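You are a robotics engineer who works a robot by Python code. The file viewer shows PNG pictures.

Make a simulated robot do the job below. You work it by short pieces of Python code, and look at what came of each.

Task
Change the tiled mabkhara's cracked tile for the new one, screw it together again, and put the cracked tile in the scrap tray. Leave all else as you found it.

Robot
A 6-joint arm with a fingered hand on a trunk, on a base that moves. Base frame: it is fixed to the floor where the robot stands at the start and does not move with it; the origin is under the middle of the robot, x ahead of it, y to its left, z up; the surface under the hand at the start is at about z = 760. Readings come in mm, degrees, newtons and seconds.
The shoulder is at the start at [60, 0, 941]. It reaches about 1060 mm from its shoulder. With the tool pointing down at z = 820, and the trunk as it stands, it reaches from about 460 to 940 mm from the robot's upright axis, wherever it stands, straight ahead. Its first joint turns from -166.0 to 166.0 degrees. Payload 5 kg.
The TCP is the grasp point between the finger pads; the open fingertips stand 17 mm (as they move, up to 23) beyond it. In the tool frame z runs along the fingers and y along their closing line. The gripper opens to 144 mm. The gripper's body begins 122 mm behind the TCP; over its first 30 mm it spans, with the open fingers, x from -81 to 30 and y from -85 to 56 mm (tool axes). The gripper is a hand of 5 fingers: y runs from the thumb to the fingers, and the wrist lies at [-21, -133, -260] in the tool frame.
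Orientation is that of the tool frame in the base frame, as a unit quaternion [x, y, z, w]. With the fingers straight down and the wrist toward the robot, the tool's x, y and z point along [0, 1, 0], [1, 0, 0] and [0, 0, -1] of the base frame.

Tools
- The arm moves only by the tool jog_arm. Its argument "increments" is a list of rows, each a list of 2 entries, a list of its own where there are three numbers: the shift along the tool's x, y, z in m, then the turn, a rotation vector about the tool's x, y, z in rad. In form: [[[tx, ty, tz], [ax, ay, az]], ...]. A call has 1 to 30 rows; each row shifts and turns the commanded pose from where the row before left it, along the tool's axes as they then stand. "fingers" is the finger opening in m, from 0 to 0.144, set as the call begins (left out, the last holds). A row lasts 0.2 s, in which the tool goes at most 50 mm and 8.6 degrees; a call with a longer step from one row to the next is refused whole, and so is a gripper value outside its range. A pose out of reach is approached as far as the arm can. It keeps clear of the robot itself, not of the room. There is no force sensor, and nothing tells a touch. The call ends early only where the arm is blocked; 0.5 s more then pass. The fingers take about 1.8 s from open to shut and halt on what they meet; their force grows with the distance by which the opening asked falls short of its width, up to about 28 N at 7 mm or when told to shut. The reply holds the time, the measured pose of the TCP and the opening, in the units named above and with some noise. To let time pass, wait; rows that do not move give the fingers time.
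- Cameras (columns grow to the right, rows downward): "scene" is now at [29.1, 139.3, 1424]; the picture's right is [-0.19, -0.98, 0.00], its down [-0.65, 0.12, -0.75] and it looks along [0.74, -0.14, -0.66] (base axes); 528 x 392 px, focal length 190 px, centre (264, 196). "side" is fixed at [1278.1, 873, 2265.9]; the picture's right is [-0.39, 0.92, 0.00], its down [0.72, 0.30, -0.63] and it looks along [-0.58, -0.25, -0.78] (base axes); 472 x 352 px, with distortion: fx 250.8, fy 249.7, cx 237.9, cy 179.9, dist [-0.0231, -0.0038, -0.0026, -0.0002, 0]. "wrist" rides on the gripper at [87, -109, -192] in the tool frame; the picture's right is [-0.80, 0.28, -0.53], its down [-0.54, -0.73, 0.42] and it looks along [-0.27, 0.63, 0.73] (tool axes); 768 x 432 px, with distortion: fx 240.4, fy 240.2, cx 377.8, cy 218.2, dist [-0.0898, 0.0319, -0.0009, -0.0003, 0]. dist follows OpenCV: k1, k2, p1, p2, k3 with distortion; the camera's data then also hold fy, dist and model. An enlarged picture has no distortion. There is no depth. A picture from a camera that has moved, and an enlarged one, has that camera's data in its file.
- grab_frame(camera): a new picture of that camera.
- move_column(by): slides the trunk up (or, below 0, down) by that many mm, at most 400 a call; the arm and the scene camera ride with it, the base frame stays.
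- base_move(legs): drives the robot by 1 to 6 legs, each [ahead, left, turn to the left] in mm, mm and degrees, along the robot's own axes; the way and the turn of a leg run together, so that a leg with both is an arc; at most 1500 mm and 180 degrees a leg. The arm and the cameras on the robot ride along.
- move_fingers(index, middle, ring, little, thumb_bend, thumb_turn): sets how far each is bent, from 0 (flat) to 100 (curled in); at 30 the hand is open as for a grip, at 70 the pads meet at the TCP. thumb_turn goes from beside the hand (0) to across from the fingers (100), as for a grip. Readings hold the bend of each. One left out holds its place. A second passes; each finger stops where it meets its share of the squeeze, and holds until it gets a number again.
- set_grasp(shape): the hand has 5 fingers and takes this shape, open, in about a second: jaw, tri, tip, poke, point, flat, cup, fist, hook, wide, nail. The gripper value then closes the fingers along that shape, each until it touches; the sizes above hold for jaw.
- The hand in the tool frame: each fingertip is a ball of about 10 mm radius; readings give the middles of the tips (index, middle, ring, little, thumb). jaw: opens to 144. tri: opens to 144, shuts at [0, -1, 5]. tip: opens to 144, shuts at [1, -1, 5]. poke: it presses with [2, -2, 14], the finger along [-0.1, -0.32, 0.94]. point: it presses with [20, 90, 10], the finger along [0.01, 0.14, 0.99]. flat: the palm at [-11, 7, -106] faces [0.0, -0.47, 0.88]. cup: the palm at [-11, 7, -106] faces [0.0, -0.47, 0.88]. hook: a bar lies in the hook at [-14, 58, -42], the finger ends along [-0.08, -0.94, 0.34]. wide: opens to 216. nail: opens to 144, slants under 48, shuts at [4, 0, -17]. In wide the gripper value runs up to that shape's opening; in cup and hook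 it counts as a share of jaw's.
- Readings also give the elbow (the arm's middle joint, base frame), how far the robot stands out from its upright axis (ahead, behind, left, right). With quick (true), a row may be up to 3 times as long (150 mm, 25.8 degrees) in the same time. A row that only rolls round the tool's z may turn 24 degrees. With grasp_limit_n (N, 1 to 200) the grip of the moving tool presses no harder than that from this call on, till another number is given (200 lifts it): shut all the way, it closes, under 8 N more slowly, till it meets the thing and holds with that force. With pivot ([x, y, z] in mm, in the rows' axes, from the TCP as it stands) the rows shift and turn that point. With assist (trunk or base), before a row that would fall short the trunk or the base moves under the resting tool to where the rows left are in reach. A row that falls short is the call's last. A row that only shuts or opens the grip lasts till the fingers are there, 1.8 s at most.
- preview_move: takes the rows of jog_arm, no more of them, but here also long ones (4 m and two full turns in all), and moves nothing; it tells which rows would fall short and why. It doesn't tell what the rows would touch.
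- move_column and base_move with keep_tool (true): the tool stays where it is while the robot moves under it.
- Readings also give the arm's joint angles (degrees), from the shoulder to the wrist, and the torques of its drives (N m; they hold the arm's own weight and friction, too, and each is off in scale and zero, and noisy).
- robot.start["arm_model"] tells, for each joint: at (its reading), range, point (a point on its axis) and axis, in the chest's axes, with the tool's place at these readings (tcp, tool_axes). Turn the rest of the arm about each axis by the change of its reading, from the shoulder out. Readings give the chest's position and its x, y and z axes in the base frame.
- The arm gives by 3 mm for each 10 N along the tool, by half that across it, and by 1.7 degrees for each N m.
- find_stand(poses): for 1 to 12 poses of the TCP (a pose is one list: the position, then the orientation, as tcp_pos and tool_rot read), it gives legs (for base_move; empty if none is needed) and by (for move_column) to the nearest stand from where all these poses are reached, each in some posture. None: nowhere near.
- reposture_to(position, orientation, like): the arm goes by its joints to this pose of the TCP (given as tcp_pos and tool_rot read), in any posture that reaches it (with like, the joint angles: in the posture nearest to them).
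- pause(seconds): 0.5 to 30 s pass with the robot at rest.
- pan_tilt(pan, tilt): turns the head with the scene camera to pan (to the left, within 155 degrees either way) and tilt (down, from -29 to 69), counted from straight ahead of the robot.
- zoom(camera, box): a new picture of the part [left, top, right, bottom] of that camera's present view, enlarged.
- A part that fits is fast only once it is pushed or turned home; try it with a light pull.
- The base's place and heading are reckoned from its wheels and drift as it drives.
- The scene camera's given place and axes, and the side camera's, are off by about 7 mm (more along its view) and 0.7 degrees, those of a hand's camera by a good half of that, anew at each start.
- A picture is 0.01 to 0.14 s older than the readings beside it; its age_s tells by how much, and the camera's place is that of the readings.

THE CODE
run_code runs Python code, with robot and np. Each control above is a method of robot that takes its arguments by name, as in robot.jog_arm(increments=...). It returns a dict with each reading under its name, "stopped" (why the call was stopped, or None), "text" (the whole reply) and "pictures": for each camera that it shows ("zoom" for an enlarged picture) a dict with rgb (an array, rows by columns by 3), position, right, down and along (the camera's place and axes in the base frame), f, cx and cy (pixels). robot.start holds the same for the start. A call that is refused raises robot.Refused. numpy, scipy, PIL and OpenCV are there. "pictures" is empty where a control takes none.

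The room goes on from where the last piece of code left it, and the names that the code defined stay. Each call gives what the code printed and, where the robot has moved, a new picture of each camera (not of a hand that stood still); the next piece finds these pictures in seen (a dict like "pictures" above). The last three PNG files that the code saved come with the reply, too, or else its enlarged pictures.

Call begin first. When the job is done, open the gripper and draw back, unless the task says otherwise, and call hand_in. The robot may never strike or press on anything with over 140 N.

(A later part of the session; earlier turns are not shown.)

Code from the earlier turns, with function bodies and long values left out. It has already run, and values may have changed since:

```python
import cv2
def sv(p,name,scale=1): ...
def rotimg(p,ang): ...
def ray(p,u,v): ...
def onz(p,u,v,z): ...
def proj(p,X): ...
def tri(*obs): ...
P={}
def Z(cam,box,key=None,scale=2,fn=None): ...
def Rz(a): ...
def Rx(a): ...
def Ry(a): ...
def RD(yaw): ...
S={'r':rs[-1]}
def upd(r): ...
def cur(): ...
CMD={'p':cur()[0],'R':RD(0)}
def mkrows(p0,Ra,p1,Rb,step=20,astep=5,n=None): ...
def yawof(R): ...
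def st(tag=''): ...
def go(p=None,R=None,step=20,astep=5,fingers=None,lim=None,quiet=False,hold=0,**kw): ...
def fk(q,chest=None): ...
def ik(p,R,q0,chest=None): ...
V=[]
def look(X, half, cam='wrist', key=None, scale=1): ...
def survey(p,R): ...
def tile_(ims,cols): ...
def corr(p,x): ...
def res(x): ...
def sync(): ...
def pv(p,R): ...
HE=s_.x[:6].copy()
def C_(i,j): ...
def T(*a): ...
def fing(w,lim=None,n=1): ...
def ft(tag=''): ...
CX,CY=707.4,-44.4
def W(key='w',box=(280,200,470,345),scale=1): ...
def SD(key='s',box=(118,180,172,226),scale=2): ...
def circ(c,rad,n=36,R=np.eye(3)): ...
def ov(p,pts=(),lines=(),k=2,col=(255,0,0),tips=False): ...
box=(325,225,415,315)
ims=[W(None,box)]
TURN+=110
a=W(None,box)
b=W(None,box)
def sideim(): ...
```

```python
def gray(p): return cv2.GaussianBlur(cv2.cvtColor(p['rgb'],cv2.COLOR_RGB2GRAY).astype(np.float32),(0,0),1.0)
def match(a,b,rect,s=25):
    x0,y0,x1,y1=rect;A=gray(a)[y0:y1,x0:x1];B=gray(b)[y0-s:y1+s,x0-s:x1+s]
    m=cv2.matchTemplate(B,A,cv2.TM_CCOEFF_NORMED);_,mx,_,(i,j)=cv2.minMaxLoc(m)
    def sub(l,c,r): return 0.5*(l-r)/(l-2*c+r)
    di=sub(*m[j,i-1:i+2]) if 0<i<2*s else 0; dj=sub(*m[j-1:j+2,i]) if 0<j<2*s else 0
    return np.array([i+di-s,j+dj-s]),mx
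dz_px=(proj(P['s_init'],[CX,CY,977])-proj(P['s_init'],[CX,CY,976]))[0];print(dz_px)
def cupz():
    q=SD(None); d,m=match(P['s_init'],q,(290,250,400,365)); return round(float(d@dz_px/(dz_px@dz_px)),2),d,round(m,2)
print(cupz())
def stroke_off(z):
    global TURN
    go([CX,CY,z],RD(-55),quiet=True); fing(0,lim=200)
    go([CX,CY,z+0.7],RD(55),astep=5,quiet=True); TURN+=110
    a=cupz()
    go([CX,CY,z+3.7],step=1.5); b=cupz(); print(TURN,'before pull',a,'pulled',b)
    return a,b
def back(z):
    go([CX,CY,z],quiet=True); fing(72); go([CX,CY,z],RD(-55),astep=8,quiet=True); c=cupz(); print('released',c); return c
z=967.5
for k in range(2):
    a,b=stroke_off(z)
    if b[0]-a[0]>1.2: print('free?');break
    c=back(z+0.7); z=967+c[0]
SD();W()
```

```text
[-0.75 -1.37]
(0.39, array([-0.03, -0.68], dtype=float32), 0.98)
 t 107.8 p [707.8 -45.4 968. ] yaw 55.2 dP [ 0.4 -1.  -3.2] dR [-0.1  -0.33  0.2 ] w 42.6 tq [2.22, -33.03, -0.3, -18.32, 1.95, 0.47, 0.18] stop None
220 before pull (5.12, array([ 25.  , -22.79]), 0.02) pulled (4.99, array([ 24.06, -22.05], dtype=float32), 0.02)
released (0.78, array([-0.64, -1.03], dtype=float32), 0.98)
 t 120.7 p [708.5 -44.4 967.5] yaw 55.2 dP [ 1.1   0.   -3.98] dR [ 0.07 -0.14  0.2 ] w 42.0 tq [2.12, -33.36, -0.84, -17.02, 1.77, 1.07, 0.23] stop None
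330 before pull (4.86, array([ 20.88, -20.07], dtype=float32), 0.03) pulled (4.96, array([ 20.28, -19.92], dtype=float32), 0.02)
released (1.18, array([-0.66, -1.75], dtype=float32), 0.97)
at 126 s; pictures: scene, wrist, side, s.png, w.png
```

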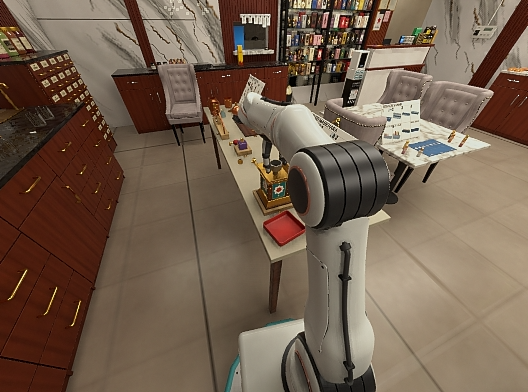

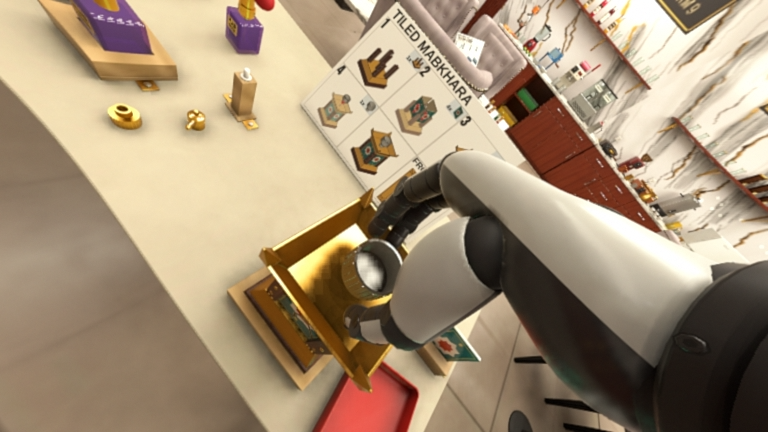

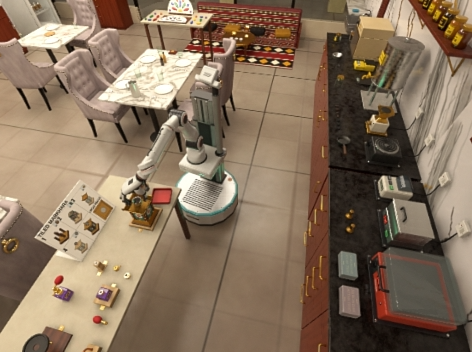

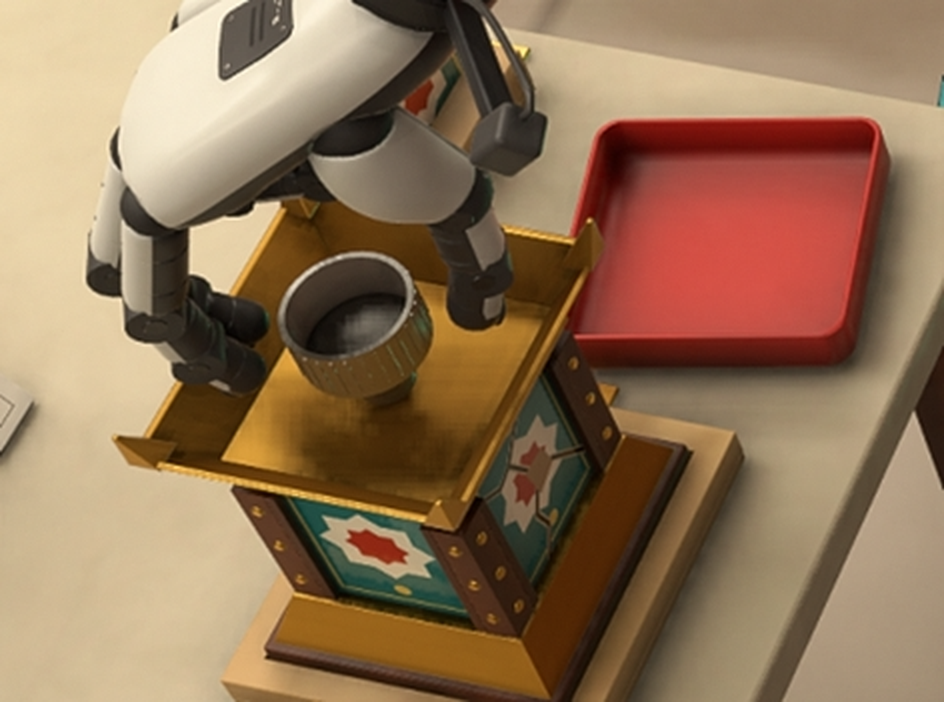

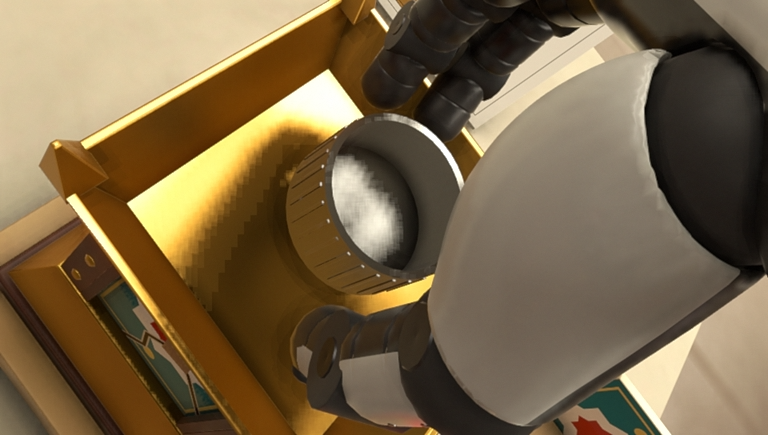

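```python
def stroke_off(z):
    global TURN
    go([CX,CY,z],RD(-55),quiet=True); fing(0,lim=200)
    go([CX,CY,z+0.4],RD(55),astep=5,quiet=True); TURN+=110
    z0=cur()[0][2]
    go([CX,CY,z+3.9],step=1.5,quiet=True); z1=cur()[0][2]; print(TURN,'pull',z0,z1,S['r']['joint torques'],S['r']['width'])
    return z1-z0
for k in range(6):
    d=stroke_off(z)
    if d>1.8: print('free?');break
    c=back(z+0.4)
    if c[2]<0.8 or abs(c[0]-TURN/110*0.39)>0.5: print('unexpected');break
    z=967+c[0]
SD();W()
```

```text
440 pull 967.1 967.4 [2.14, -34.3, -0.58, -18.96, 2.03, 0.56, 0.15] 42.1
released (1.75, array([-1.45, -2.33], dtype=float32), 0.98)
550 pull 968.0 968.2 [2.76, -36.87, -0.27, -19.81, 2.54, 0.46, 0.05] 42.0
released (2.05, array([-1.58, -2.8 ], dtype=float32), 0.98)
660 pull 968.0 968.3 [2.43, -34.37, -0.52, -19.19, 1.98, 0.47, 0.12] 44.3
released (2.59, array([-2.17, -3.43], dtype=float32), 0.98)
770 pull 967.7 969.4 [2.28, -32.75, -0.32, -17.9, 1.78, 0.38, 0.14] 42.6
released (2.98, array([-2.29, -4.07], dtype=float32), 0.98)
880 pull 969.1 969.3 [2.07, -34.78, -0.21, -19.41, 2.19, 0.47, 0.16] 42.7
released (3.37, array([-2.36, -4.72], dtype=float32), 0.97)
990 pull 969.3 967.9 [2.36, -36.08, -0.26, -18.19, 1.9, 1.36, 0.24] 43.3
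released (3.84, array([-3.01, -5.21], dtype=float32), 0.97)
at 206 s; pictures: scene, wrist, side, s.png, w.png
```

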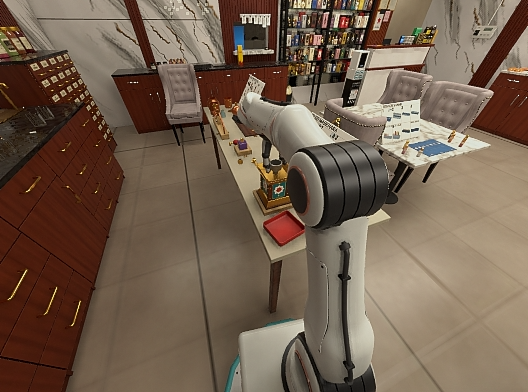

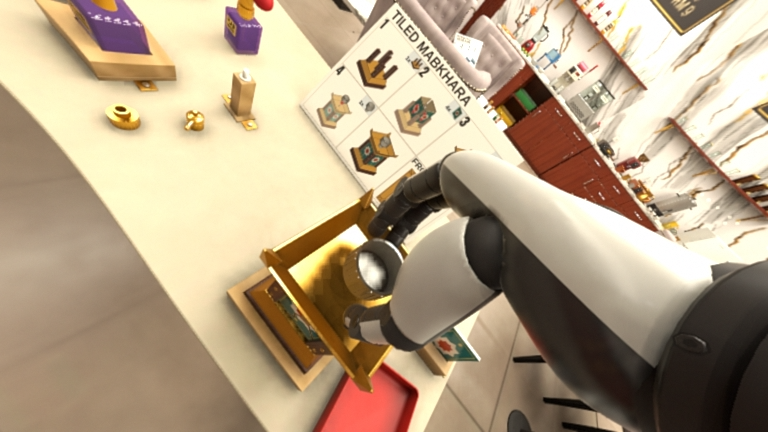

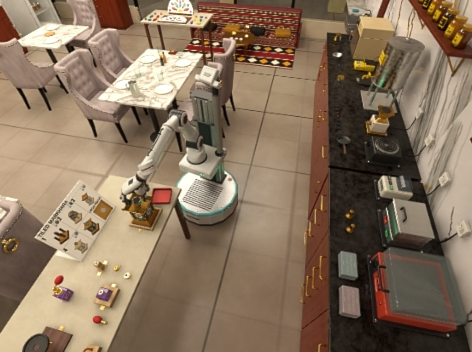

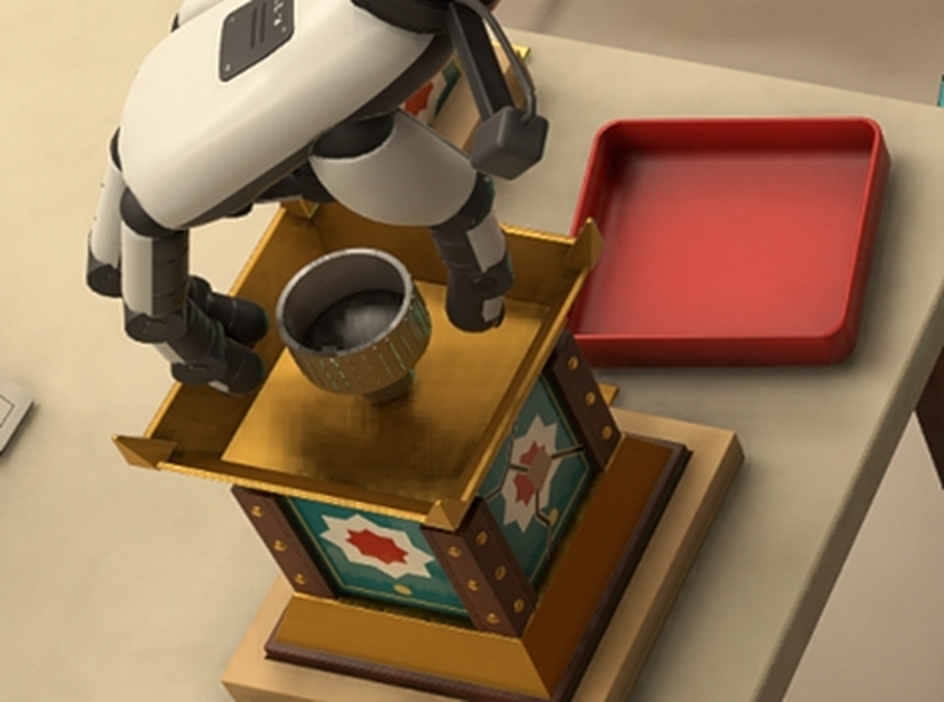

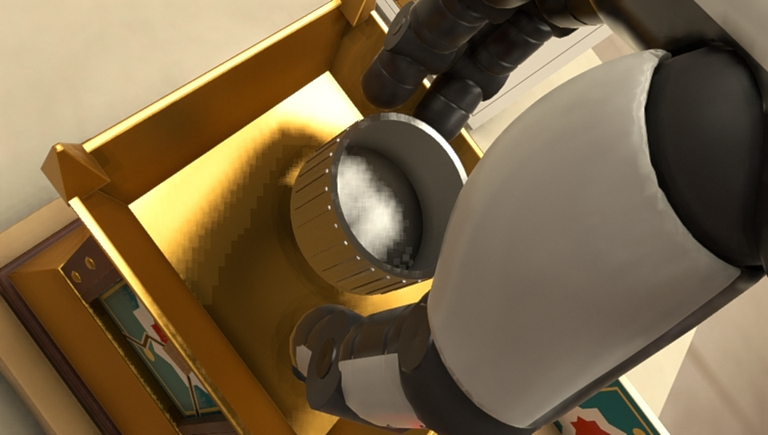

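```python
last=c[0]
for k in range(5):
    d=stroke_off(z)
    if d>2.0: print('free?');break
    c=back(z+0.4)
    if c[2]<0.8 or abs(c[0]-last-0.43)>0.35: print('unexpected');break
    z=967+c[0]; last=c[0]
SD();W();st()
```

```text
1100 pull 968.5 968.7 [2.5, -34.28, -0.06, -19.06, 2.12, 0.51, 0.15] 42.5
released (4.21, array([-2.98, -5.87], dtype=float32), 0.97)
1210 pull 969.2 968.7 [2.53, -34.2, -0.3, -18.75, 2.06, 0.48, 0.06] 41.6
released (4.62, array([-3.63, -6.26], dtype=float32), 0.97)
1320 pull 967.9 968.2 [1.8, -34.47, -0.46, -19.01, 2.1, 0.48, 0.14] 41.5
released (5.03, array([-3.75, -6.93], dtype=float32), 0.97)
1430 pull 967.9 968.4 [2.29, -34.54, -0.05, -19.02, 2.15, 0.43, 0.1] 41.0
released (5.44, array([-3.86, -7.59], dtype=float32), 0.97)
1540 pull 968.1 971.9 [1.54, -31.8, -0.23, -17.18, 1.9, 0.35, 0.13] 42.9
free?
 t 266.5 p [707.8 -45.7 971.9] yaw 54.8 dP [ 0.4  -1.3  -4.44] dR [-0.21 -0.29 -0.17] w 42.9 tq [1.54, -31.8, -0.23, -17.18, 1.9, 0.35, 0.13] stop None
at 267 s; pictures: scene, wrist, side, s.png, w.png
```

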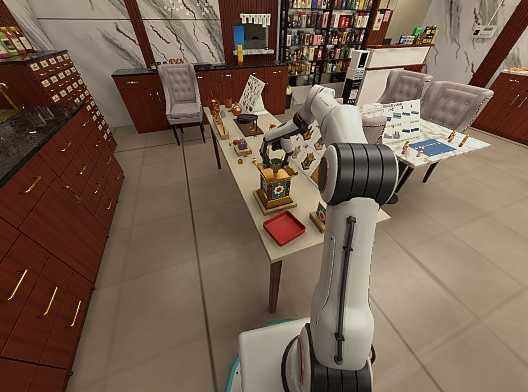

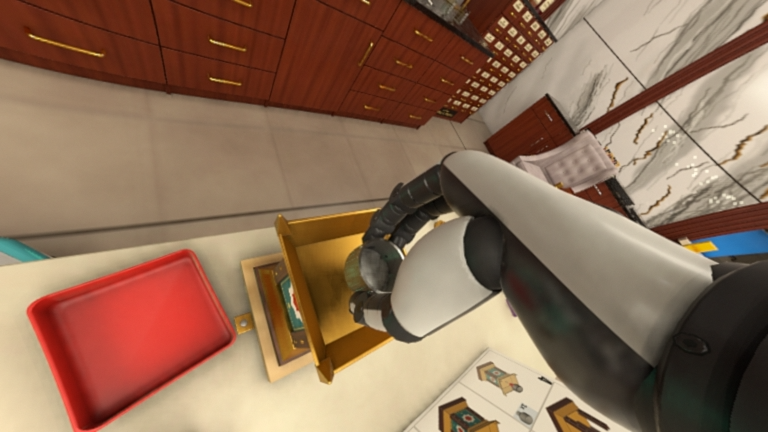

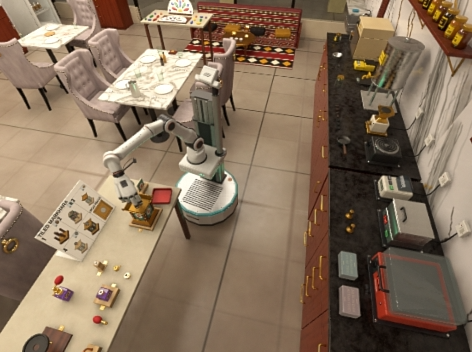

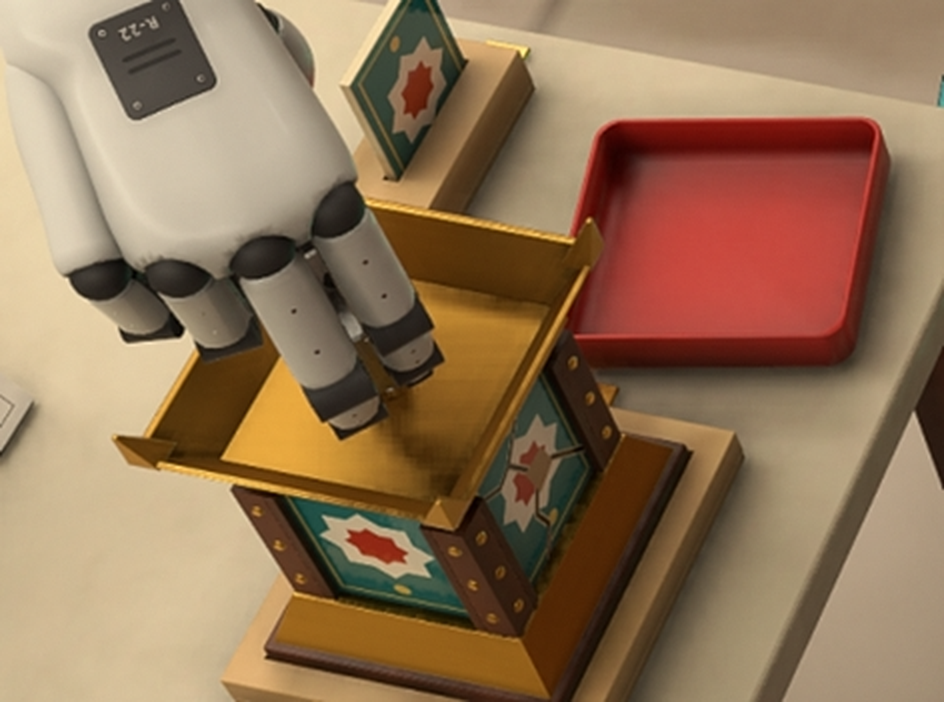

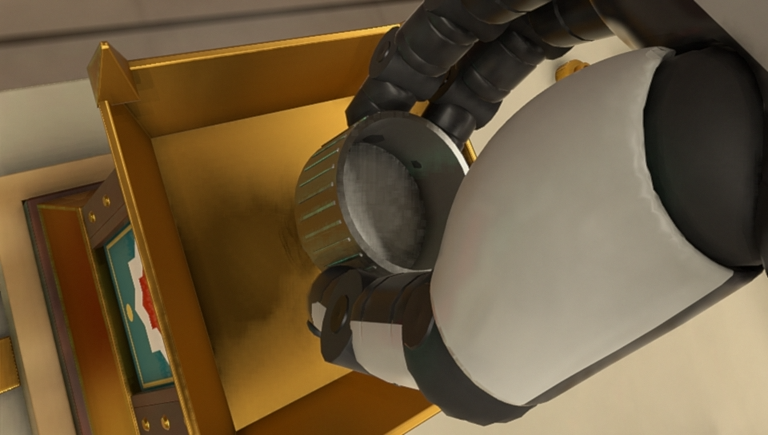

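```python
P['cup_free']=P['w']; CUPFREE=cur()
sync()
for i in range(2):
    go(CMD['p']+[0,0,4],step=2); print(match(P['s_init'],SD(None),(105,425,180,475)),match(P['s_init'],SD(None),(330,500,440,600)))
W();Z('scene',[250,140,305,195],'c',2)
```

```text
t 267.4 p [708.7 -45.4 977.5] yaw 54.8 dP [0.9 0.3 1.6] dR [0. 0. 0.] w 42.9 tq [-0.06, -31.23, -0.49, -16.32, 2.28, 0.69, 0.19] stop None
(array([-0.12, -0.41], dtype=float32), 0.9948887228965759) (array([ 0.11, -0.34], dtype=float32), 0.9342346787452698)
 t 268.2 p [708.5 -45.8 980.6] yaw 54.8 dP [ 0.7 -0.1  0.7] dR [0. 0. 0.] w 42.9 tq [0.59, -31.81, -0.28, -16.6, 2.29, 0.68, 0.15] stop None
(array([-0.15, -0.4 ], dtype=float32), 0.9952267408370972) (array([ 0.11, -0.35], dtype=float32), 0.9378030300140381)
at 268 s; pictures: scene, wrist, side, w.png, c.png
```

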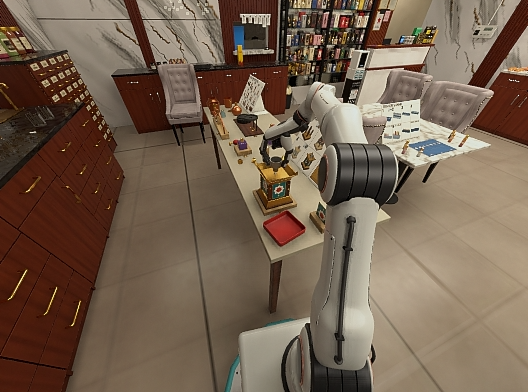

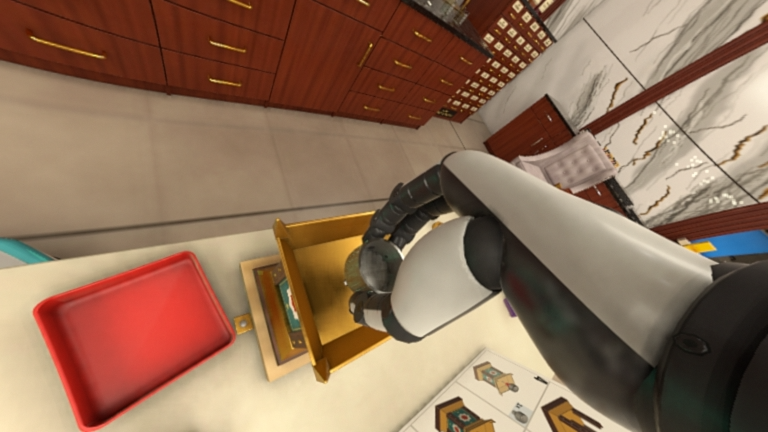

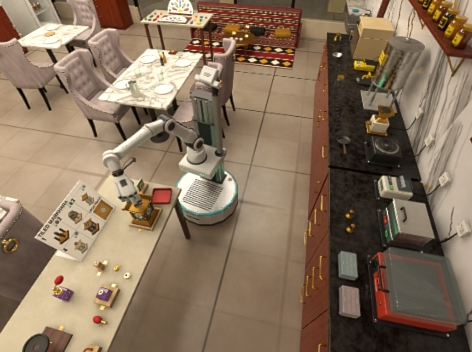

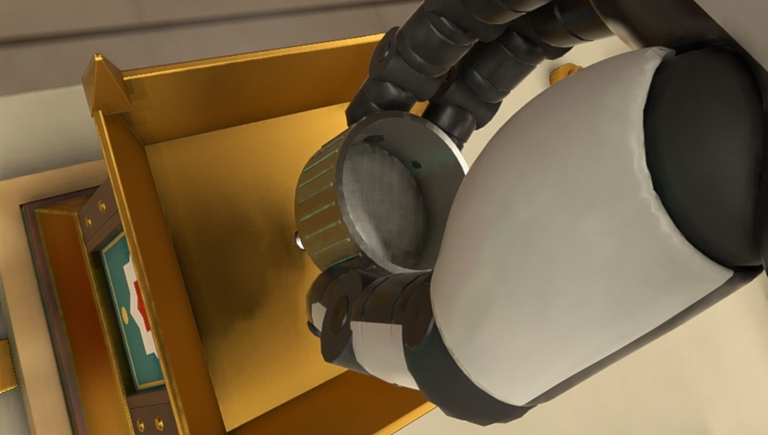

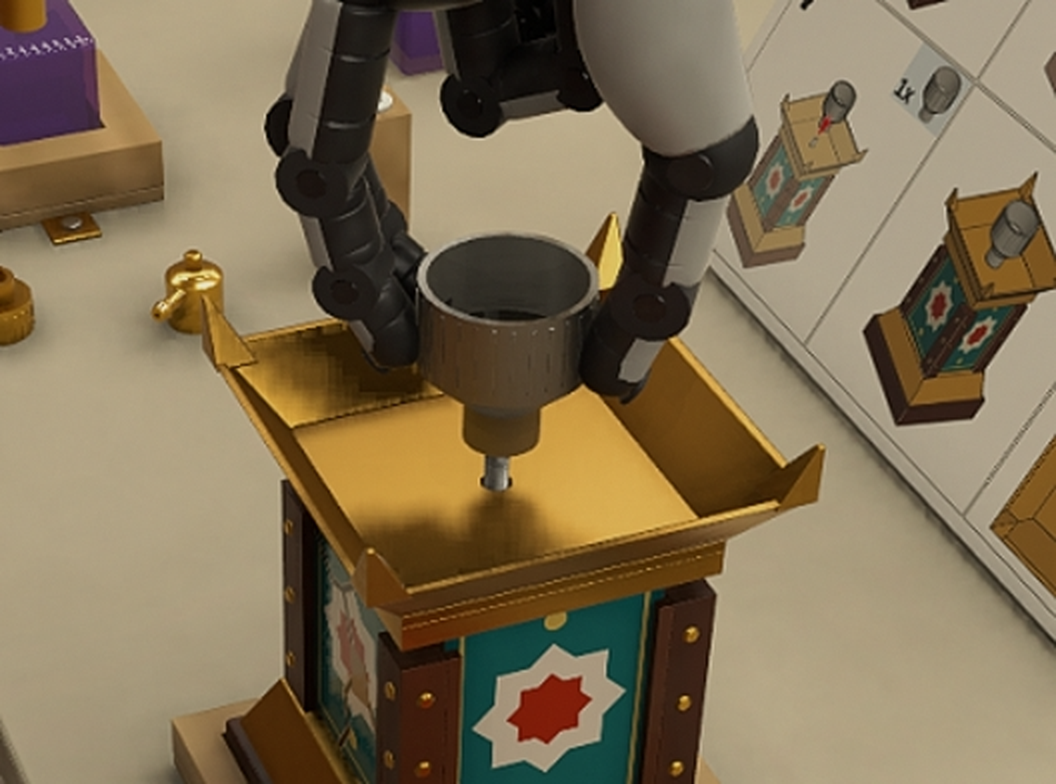

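```python
P['c_cupup']=P['c']
go(CMD['p']+[0,0,10],step=3); P['c_cupup2']=Z('scene',[258,150,294,186],'a',2)
go(CMD['p']+[0,0,60],step=10)
go([620,-200,1060],RD(0))
# top-down map of the table from wrist pictures
def ortho(p,z=760,x0=380,x1=1000,y0=-600,y1=160,k=1.3):
    xs=np.arange(x1,x0,-1/k);ys=np.arange(y1,y0,-1/k)
    X,Y=np.meshgrid(xs,ys,indexing='ij');uv=proj(p,np.c_[X.ravel(),Y.ravel(),np.full(X.size,z)]).reshape(*X.shape,2).astype(np.float32)
    im=cv2.remap(p['rgb'],uv[...,0],uv[...,1],cv2.INTER_LINEAR)
    for x in range(400,x1,100): cv2.line(im,(0,int((x1-x)*k)),(im.shape[1],int((x1-x)*k)),(0,0,255),1); cv2.putText(im,str(x),(2,int((x1-x)*k)-3),0,.5,(0,0,255),1)
    for y in range(-500,y1,100): cv2.line(im,(int((y1-y)*k),0),(int((y1-y)*k),im.shape[0]),(0,0,255),1); cv2.putText(im,str(y),(int((y1-y)*k)+2,14),0,.5,(0,0,255),1)
    return im
sv(ortho(corr(V[8][2],HE)),'b.png'); sv(ortho(Z('side',[60,150,200,260],None,2)),'c.png')
```

```text
t 269.4 p [708.1 -45.5 990.4] yaw 54.8 dP [0.3 0.2 0.5] dR [0. 0. 0.] w 41.0 tq [0.11, -30.98, -0.47, -16.55, 2.34, 0.69, 0.21] stop None
 t 271.0 p [ 708.8  -44.7 1048.5] yaw 54.8 dP [ 1.   1.  -1.4] dR [0. 0. 0.] w 41.0 tq [-0.1, -31.25, -0.31, -16.28, 2.24, 0.59, 0.17] stop None
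 t 273.6 p [ 619.8 -199.9 1060.4] yaw -0.3 dP [-0.2  0.1  0.4] dR [ 0.24  0.24 -0.32] w 41.0 tq [0.21, -23.96, -0.31, -18.03, 1.16, -1.18, 0.24] stop None
at 274 s; pictures: scene, wrist, side, a.png, b.png, c.png
```

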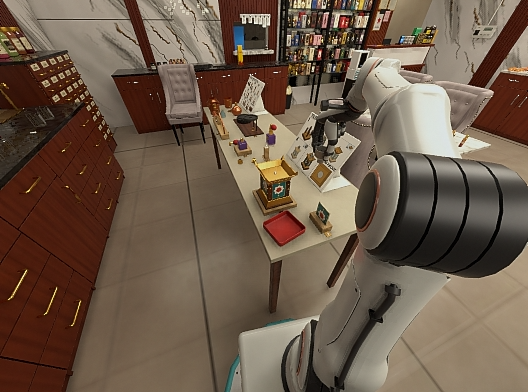

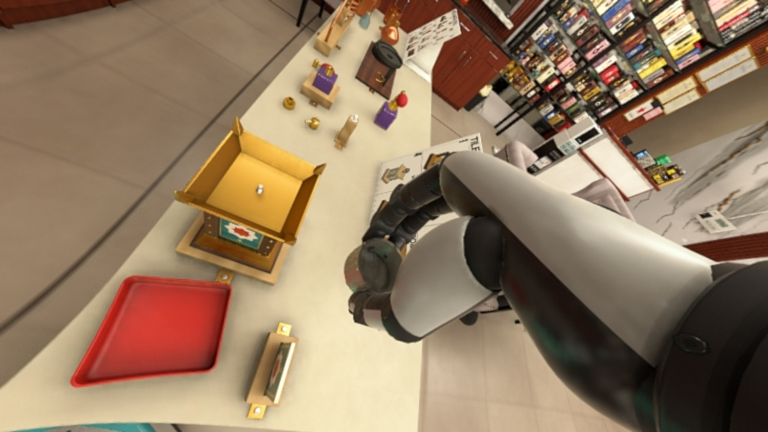

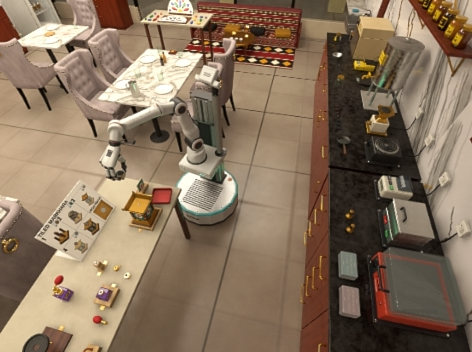

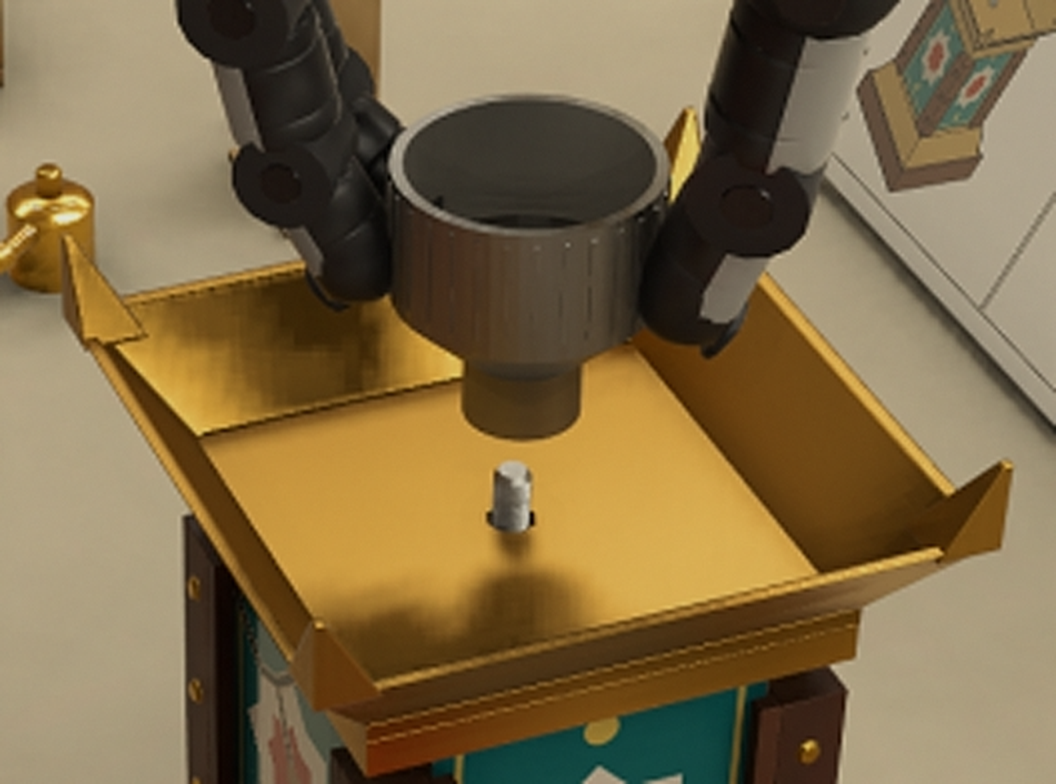

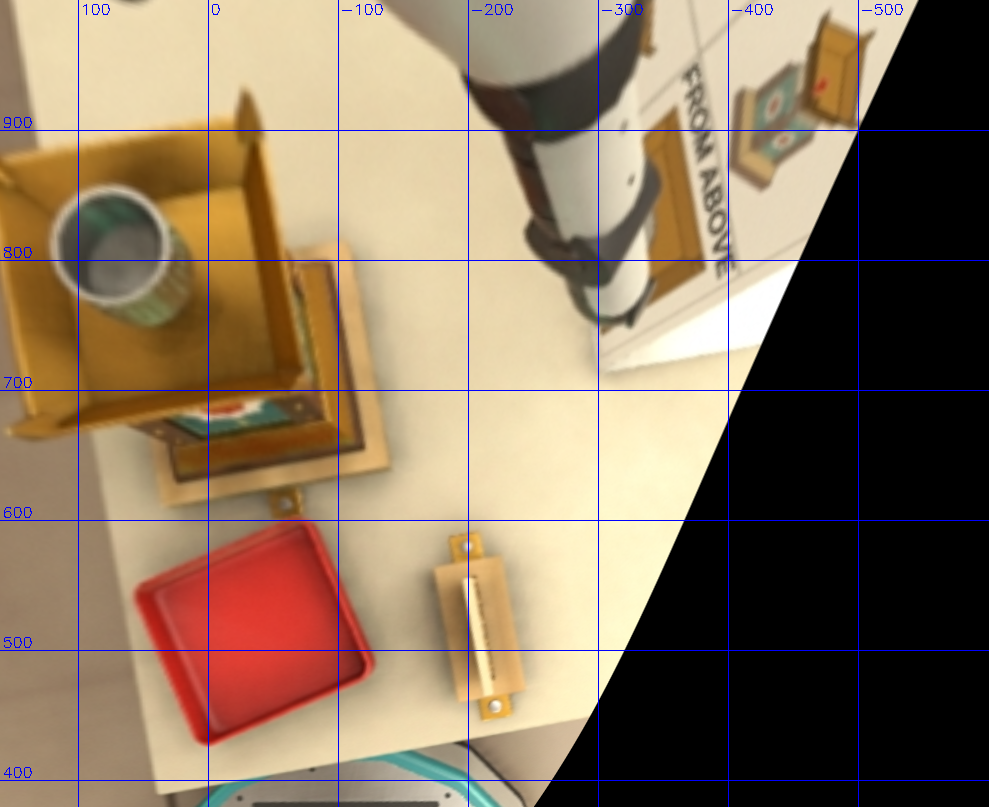

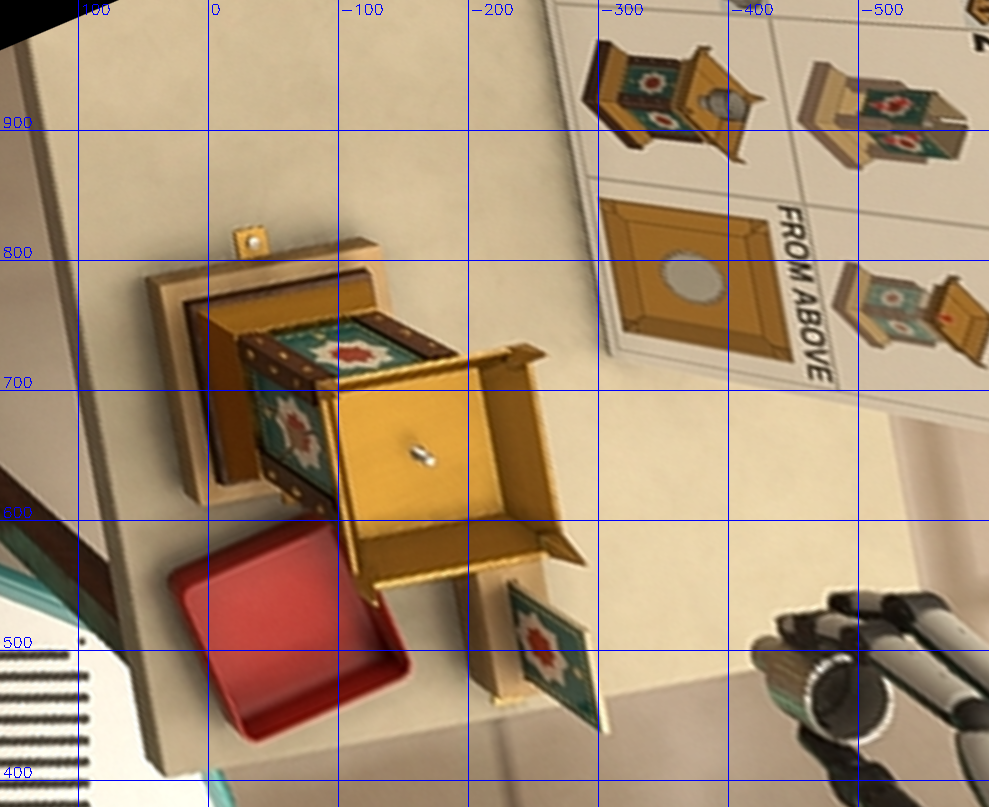

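```python
sync()
CUP=np.array([700.,-225.])
go([*CUP,1040],RD(25)); go([*CUP,880],step=15)
def multi(X,half=22,fn='a.png'):
    a=look(X,half,'scene'); b=look(X,half*0.8,'side'); sv(tile_([a,b],2),fn,1.5); return a,b
multi([*CUP,850],45,'b.png')
go([*CUP,815],step=6); ft()
multi([*CUP,790],18); W()
```

```text
t 275.3 p [ 699.1 -224.4 1039.4] yaw 25.3 dP [-0.9  0.6 -0.6] dR [-0.54  0.21  0.32] w 41.0 tq [0.29, -31.97, -0.14, -16.55, 2.09, -0.17, 0.16] stop None
 t 277.8 p [ 700.5 -226.3  879.6] yaw 25.3 dP [ 0.5 -1.3 -0.4] dR [-0.29  0.18  0.32] w 41.6 tq [0.24, -33.14, -0.3, -16.82, 1.92, 0.06, 0.15] stop None
 t 280.6 p [ 701.1 -224.6  815.9] yaw 25.3 dP [1.1 0.4 0.9] dR [-0.39  0.25  0.32] w 41.6 tq [0.07, -33.3, -0.35, -16.44, 1.89, 0.16, 0.16] stop None
 w 41.6 bend [59.0, 58.0, 100.0, 100.0, 57.0, 100.0] tips [[11.7, 30.6, 6.9], [-12.0, 31.7, 6.2], [-35.6, -5.8, -93.0], [-52.2, -8.8, -100.0], [0.5, -34.3, 4.1]]
at 281 s; pictures: scene, wrist, side, b.png, a.png, w.png
```

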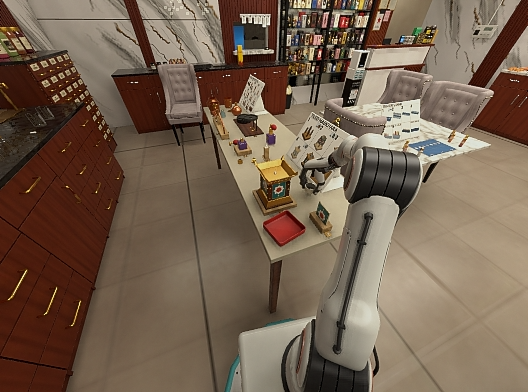

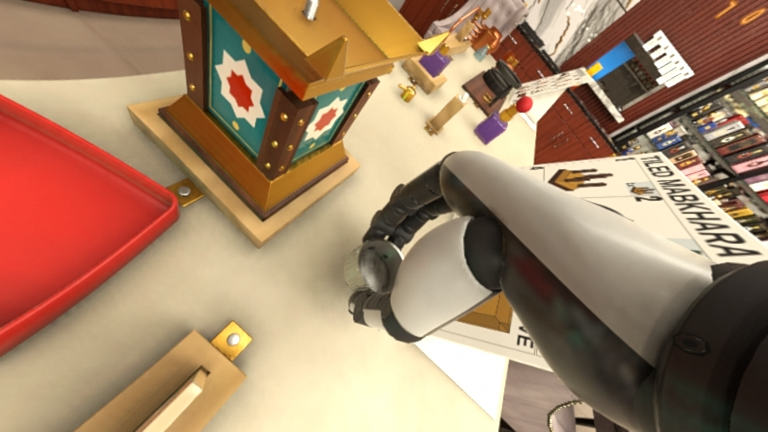

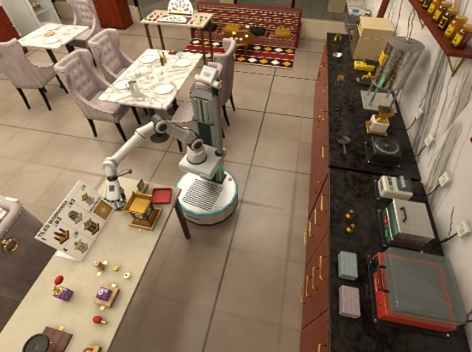

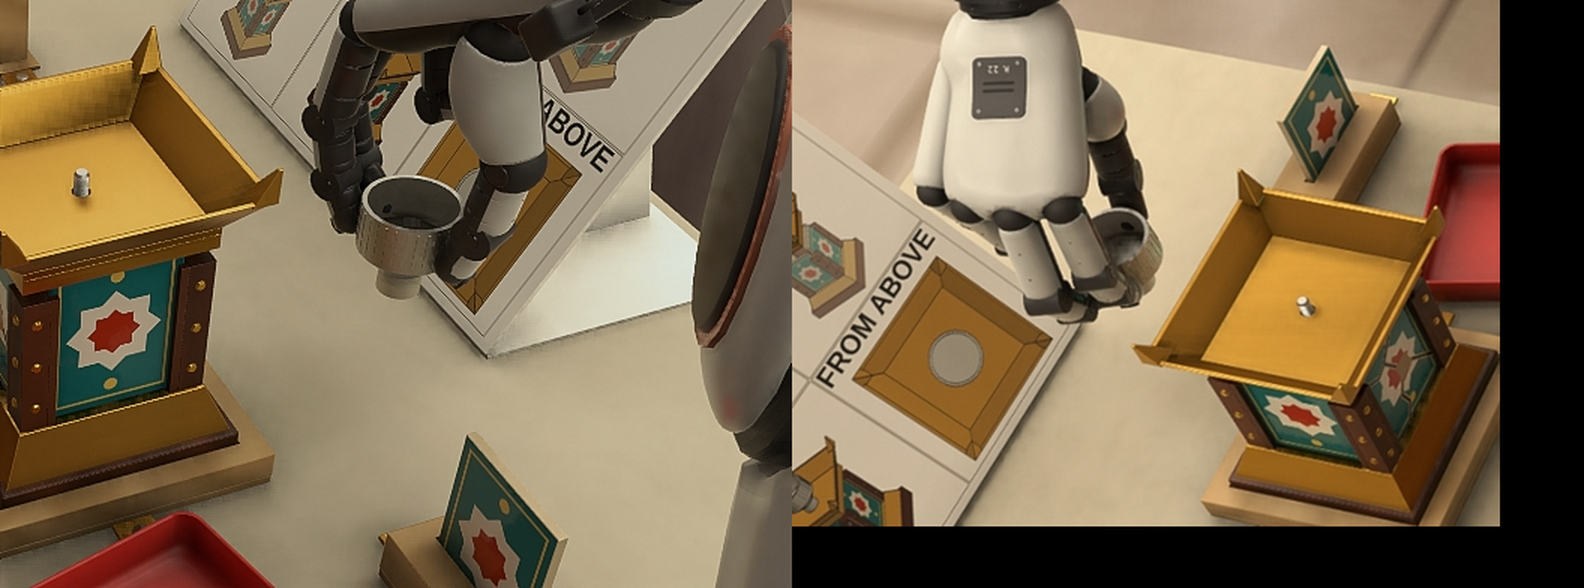

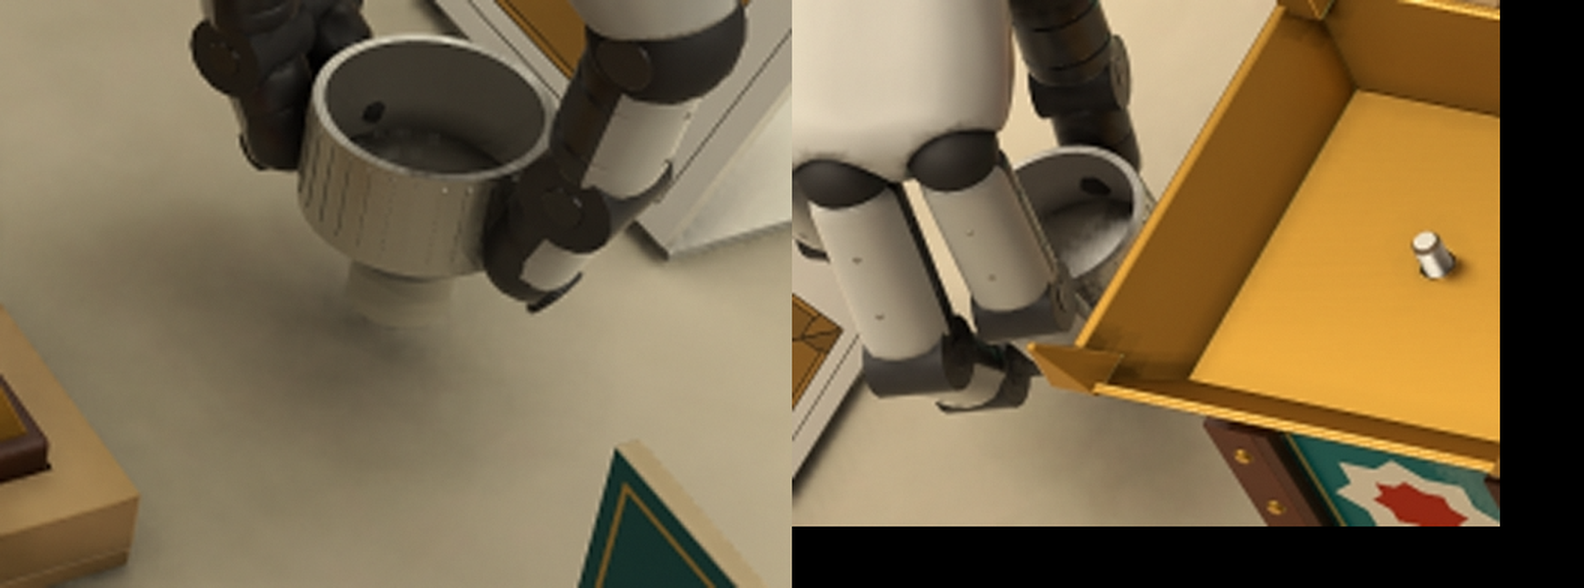

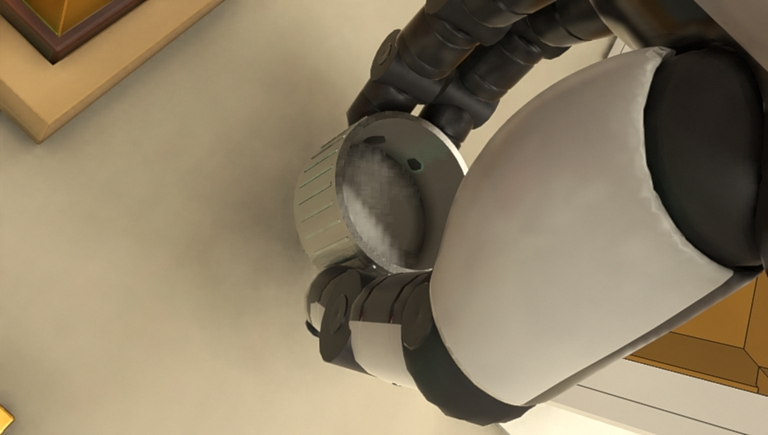

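```python
def tq(n=3):
    T_=[S['r']['joint torques']]
    for i in range(n-1): T_.append(upd(robot.pause(seconds=0.5))['joint torques'])
    return np.mean(T_,0)
def down(n,dz,thr=1.3,base=None,verbose=True):
    # step down till the elbow/shoulder load shows contact
    for i in range(n):
        z0=cur()[0][2]
        go(CMD['p']-[0,0,dz],quiet=True); t=tq(2); p,R=cur()
        if base is None: base=t
        if verbose: print('cmd %.1f'%CMD['p'][2],p,'dq',(t-base)[[0,1,3,4,5]],S['r']['width'])
        if (t-base)[1]>thr*1.5 and (t-base)[3]>thr*0.7: print('contact'); return True
    return False
b0=tq(4)
down(8,1.5,base=b0)
multi([*CUP,790],18); W()
```

```text
cmd 813.5 [ 699.7 -227.2  813.7] dq [ 0.18 -0.02  0.3   0.05 -0.06] 41.6
cmd 812.0 [ 699.6 -225.5  811.4] dq [ 0.36  0.34  0.28  0.02 -0.01] 41.6
cmd 810.5 [ 699.5 -225.7  812. ] dq [ 0.28  0.15  0.1   0.03 -0.04] 41.6
cmd 809.0 [ 699.1 -224.8  810.3] dq [0.04 0.16 0.13 0.01 0.  ] 41.6
cmd 807.5 [ 699.3 -225.6  808.7] dq [ 0.15 -0.11  0.39 -0.01  0.08] 41.7
cmd 806.0 [ 700.7 -225.4  805.9] dq [-0.14 -0.31  0.39  0.    0.02] 41.7
cmd 804.5 [ 700.3 -226.5  805.5] dq [ 0.16 -0.14  0.21 -0.01  0.01] 41.7
cmd 803.0 [ 698.5 -226.9  802.9] dq [-0.1  -0.14  0.19  0.06  0.08] 41.7
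at 290 s; pictures: scene, wrist, side, a.png, w.png
```

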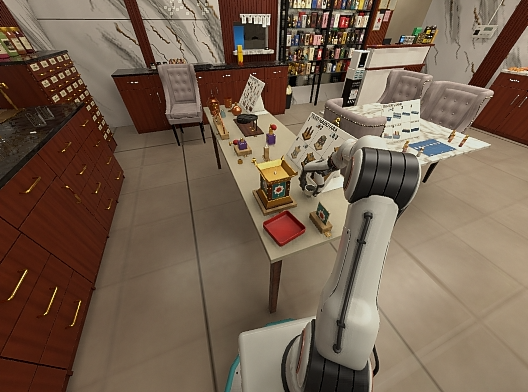

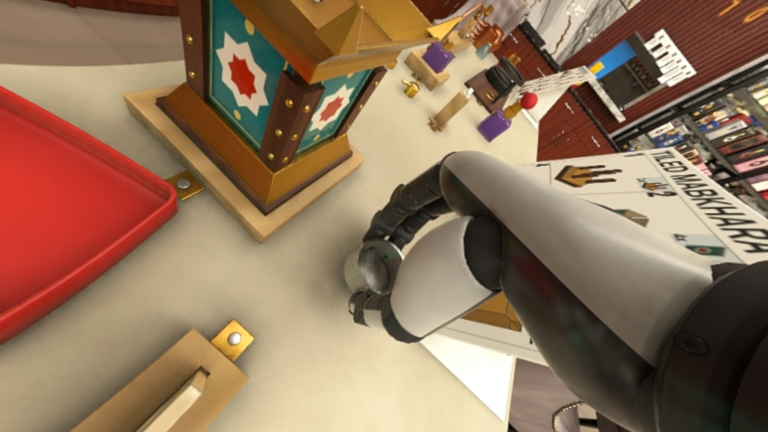

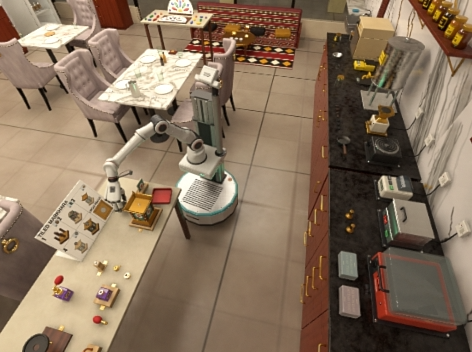

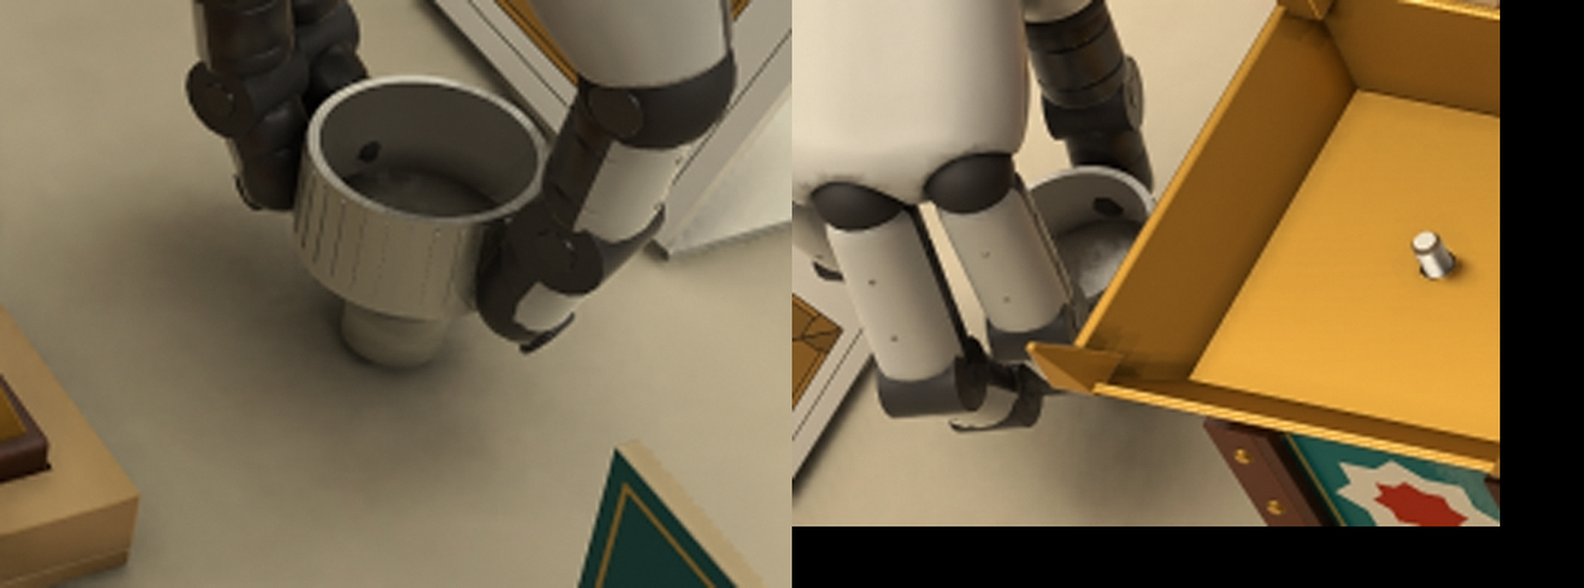

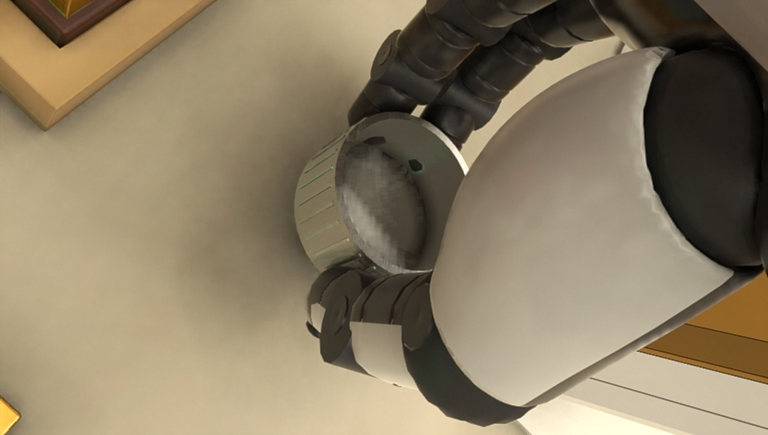

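```python
down(6,1.2,base=b0,thr=1.0)
multi([*CUP,790],18); W()
```

```text
cmd 801.8 [ 700.  -227.   803.5] dq [-0.03 -0.03  0.08 -0.09  0.12] 41.7
cmd 800.6 [ 700.3 -225.6  801. ] dq [-0.09  0.45  0.53 -0.12  0.07] 41.7
cmd 799.4 [ 700.3 -225.3  800.8] dq [-0.11  2.29  1.78 -0.31  0.16] 41.8
contact
at 294 s; pictures: scene, wrist, side, a.png, w.png
```

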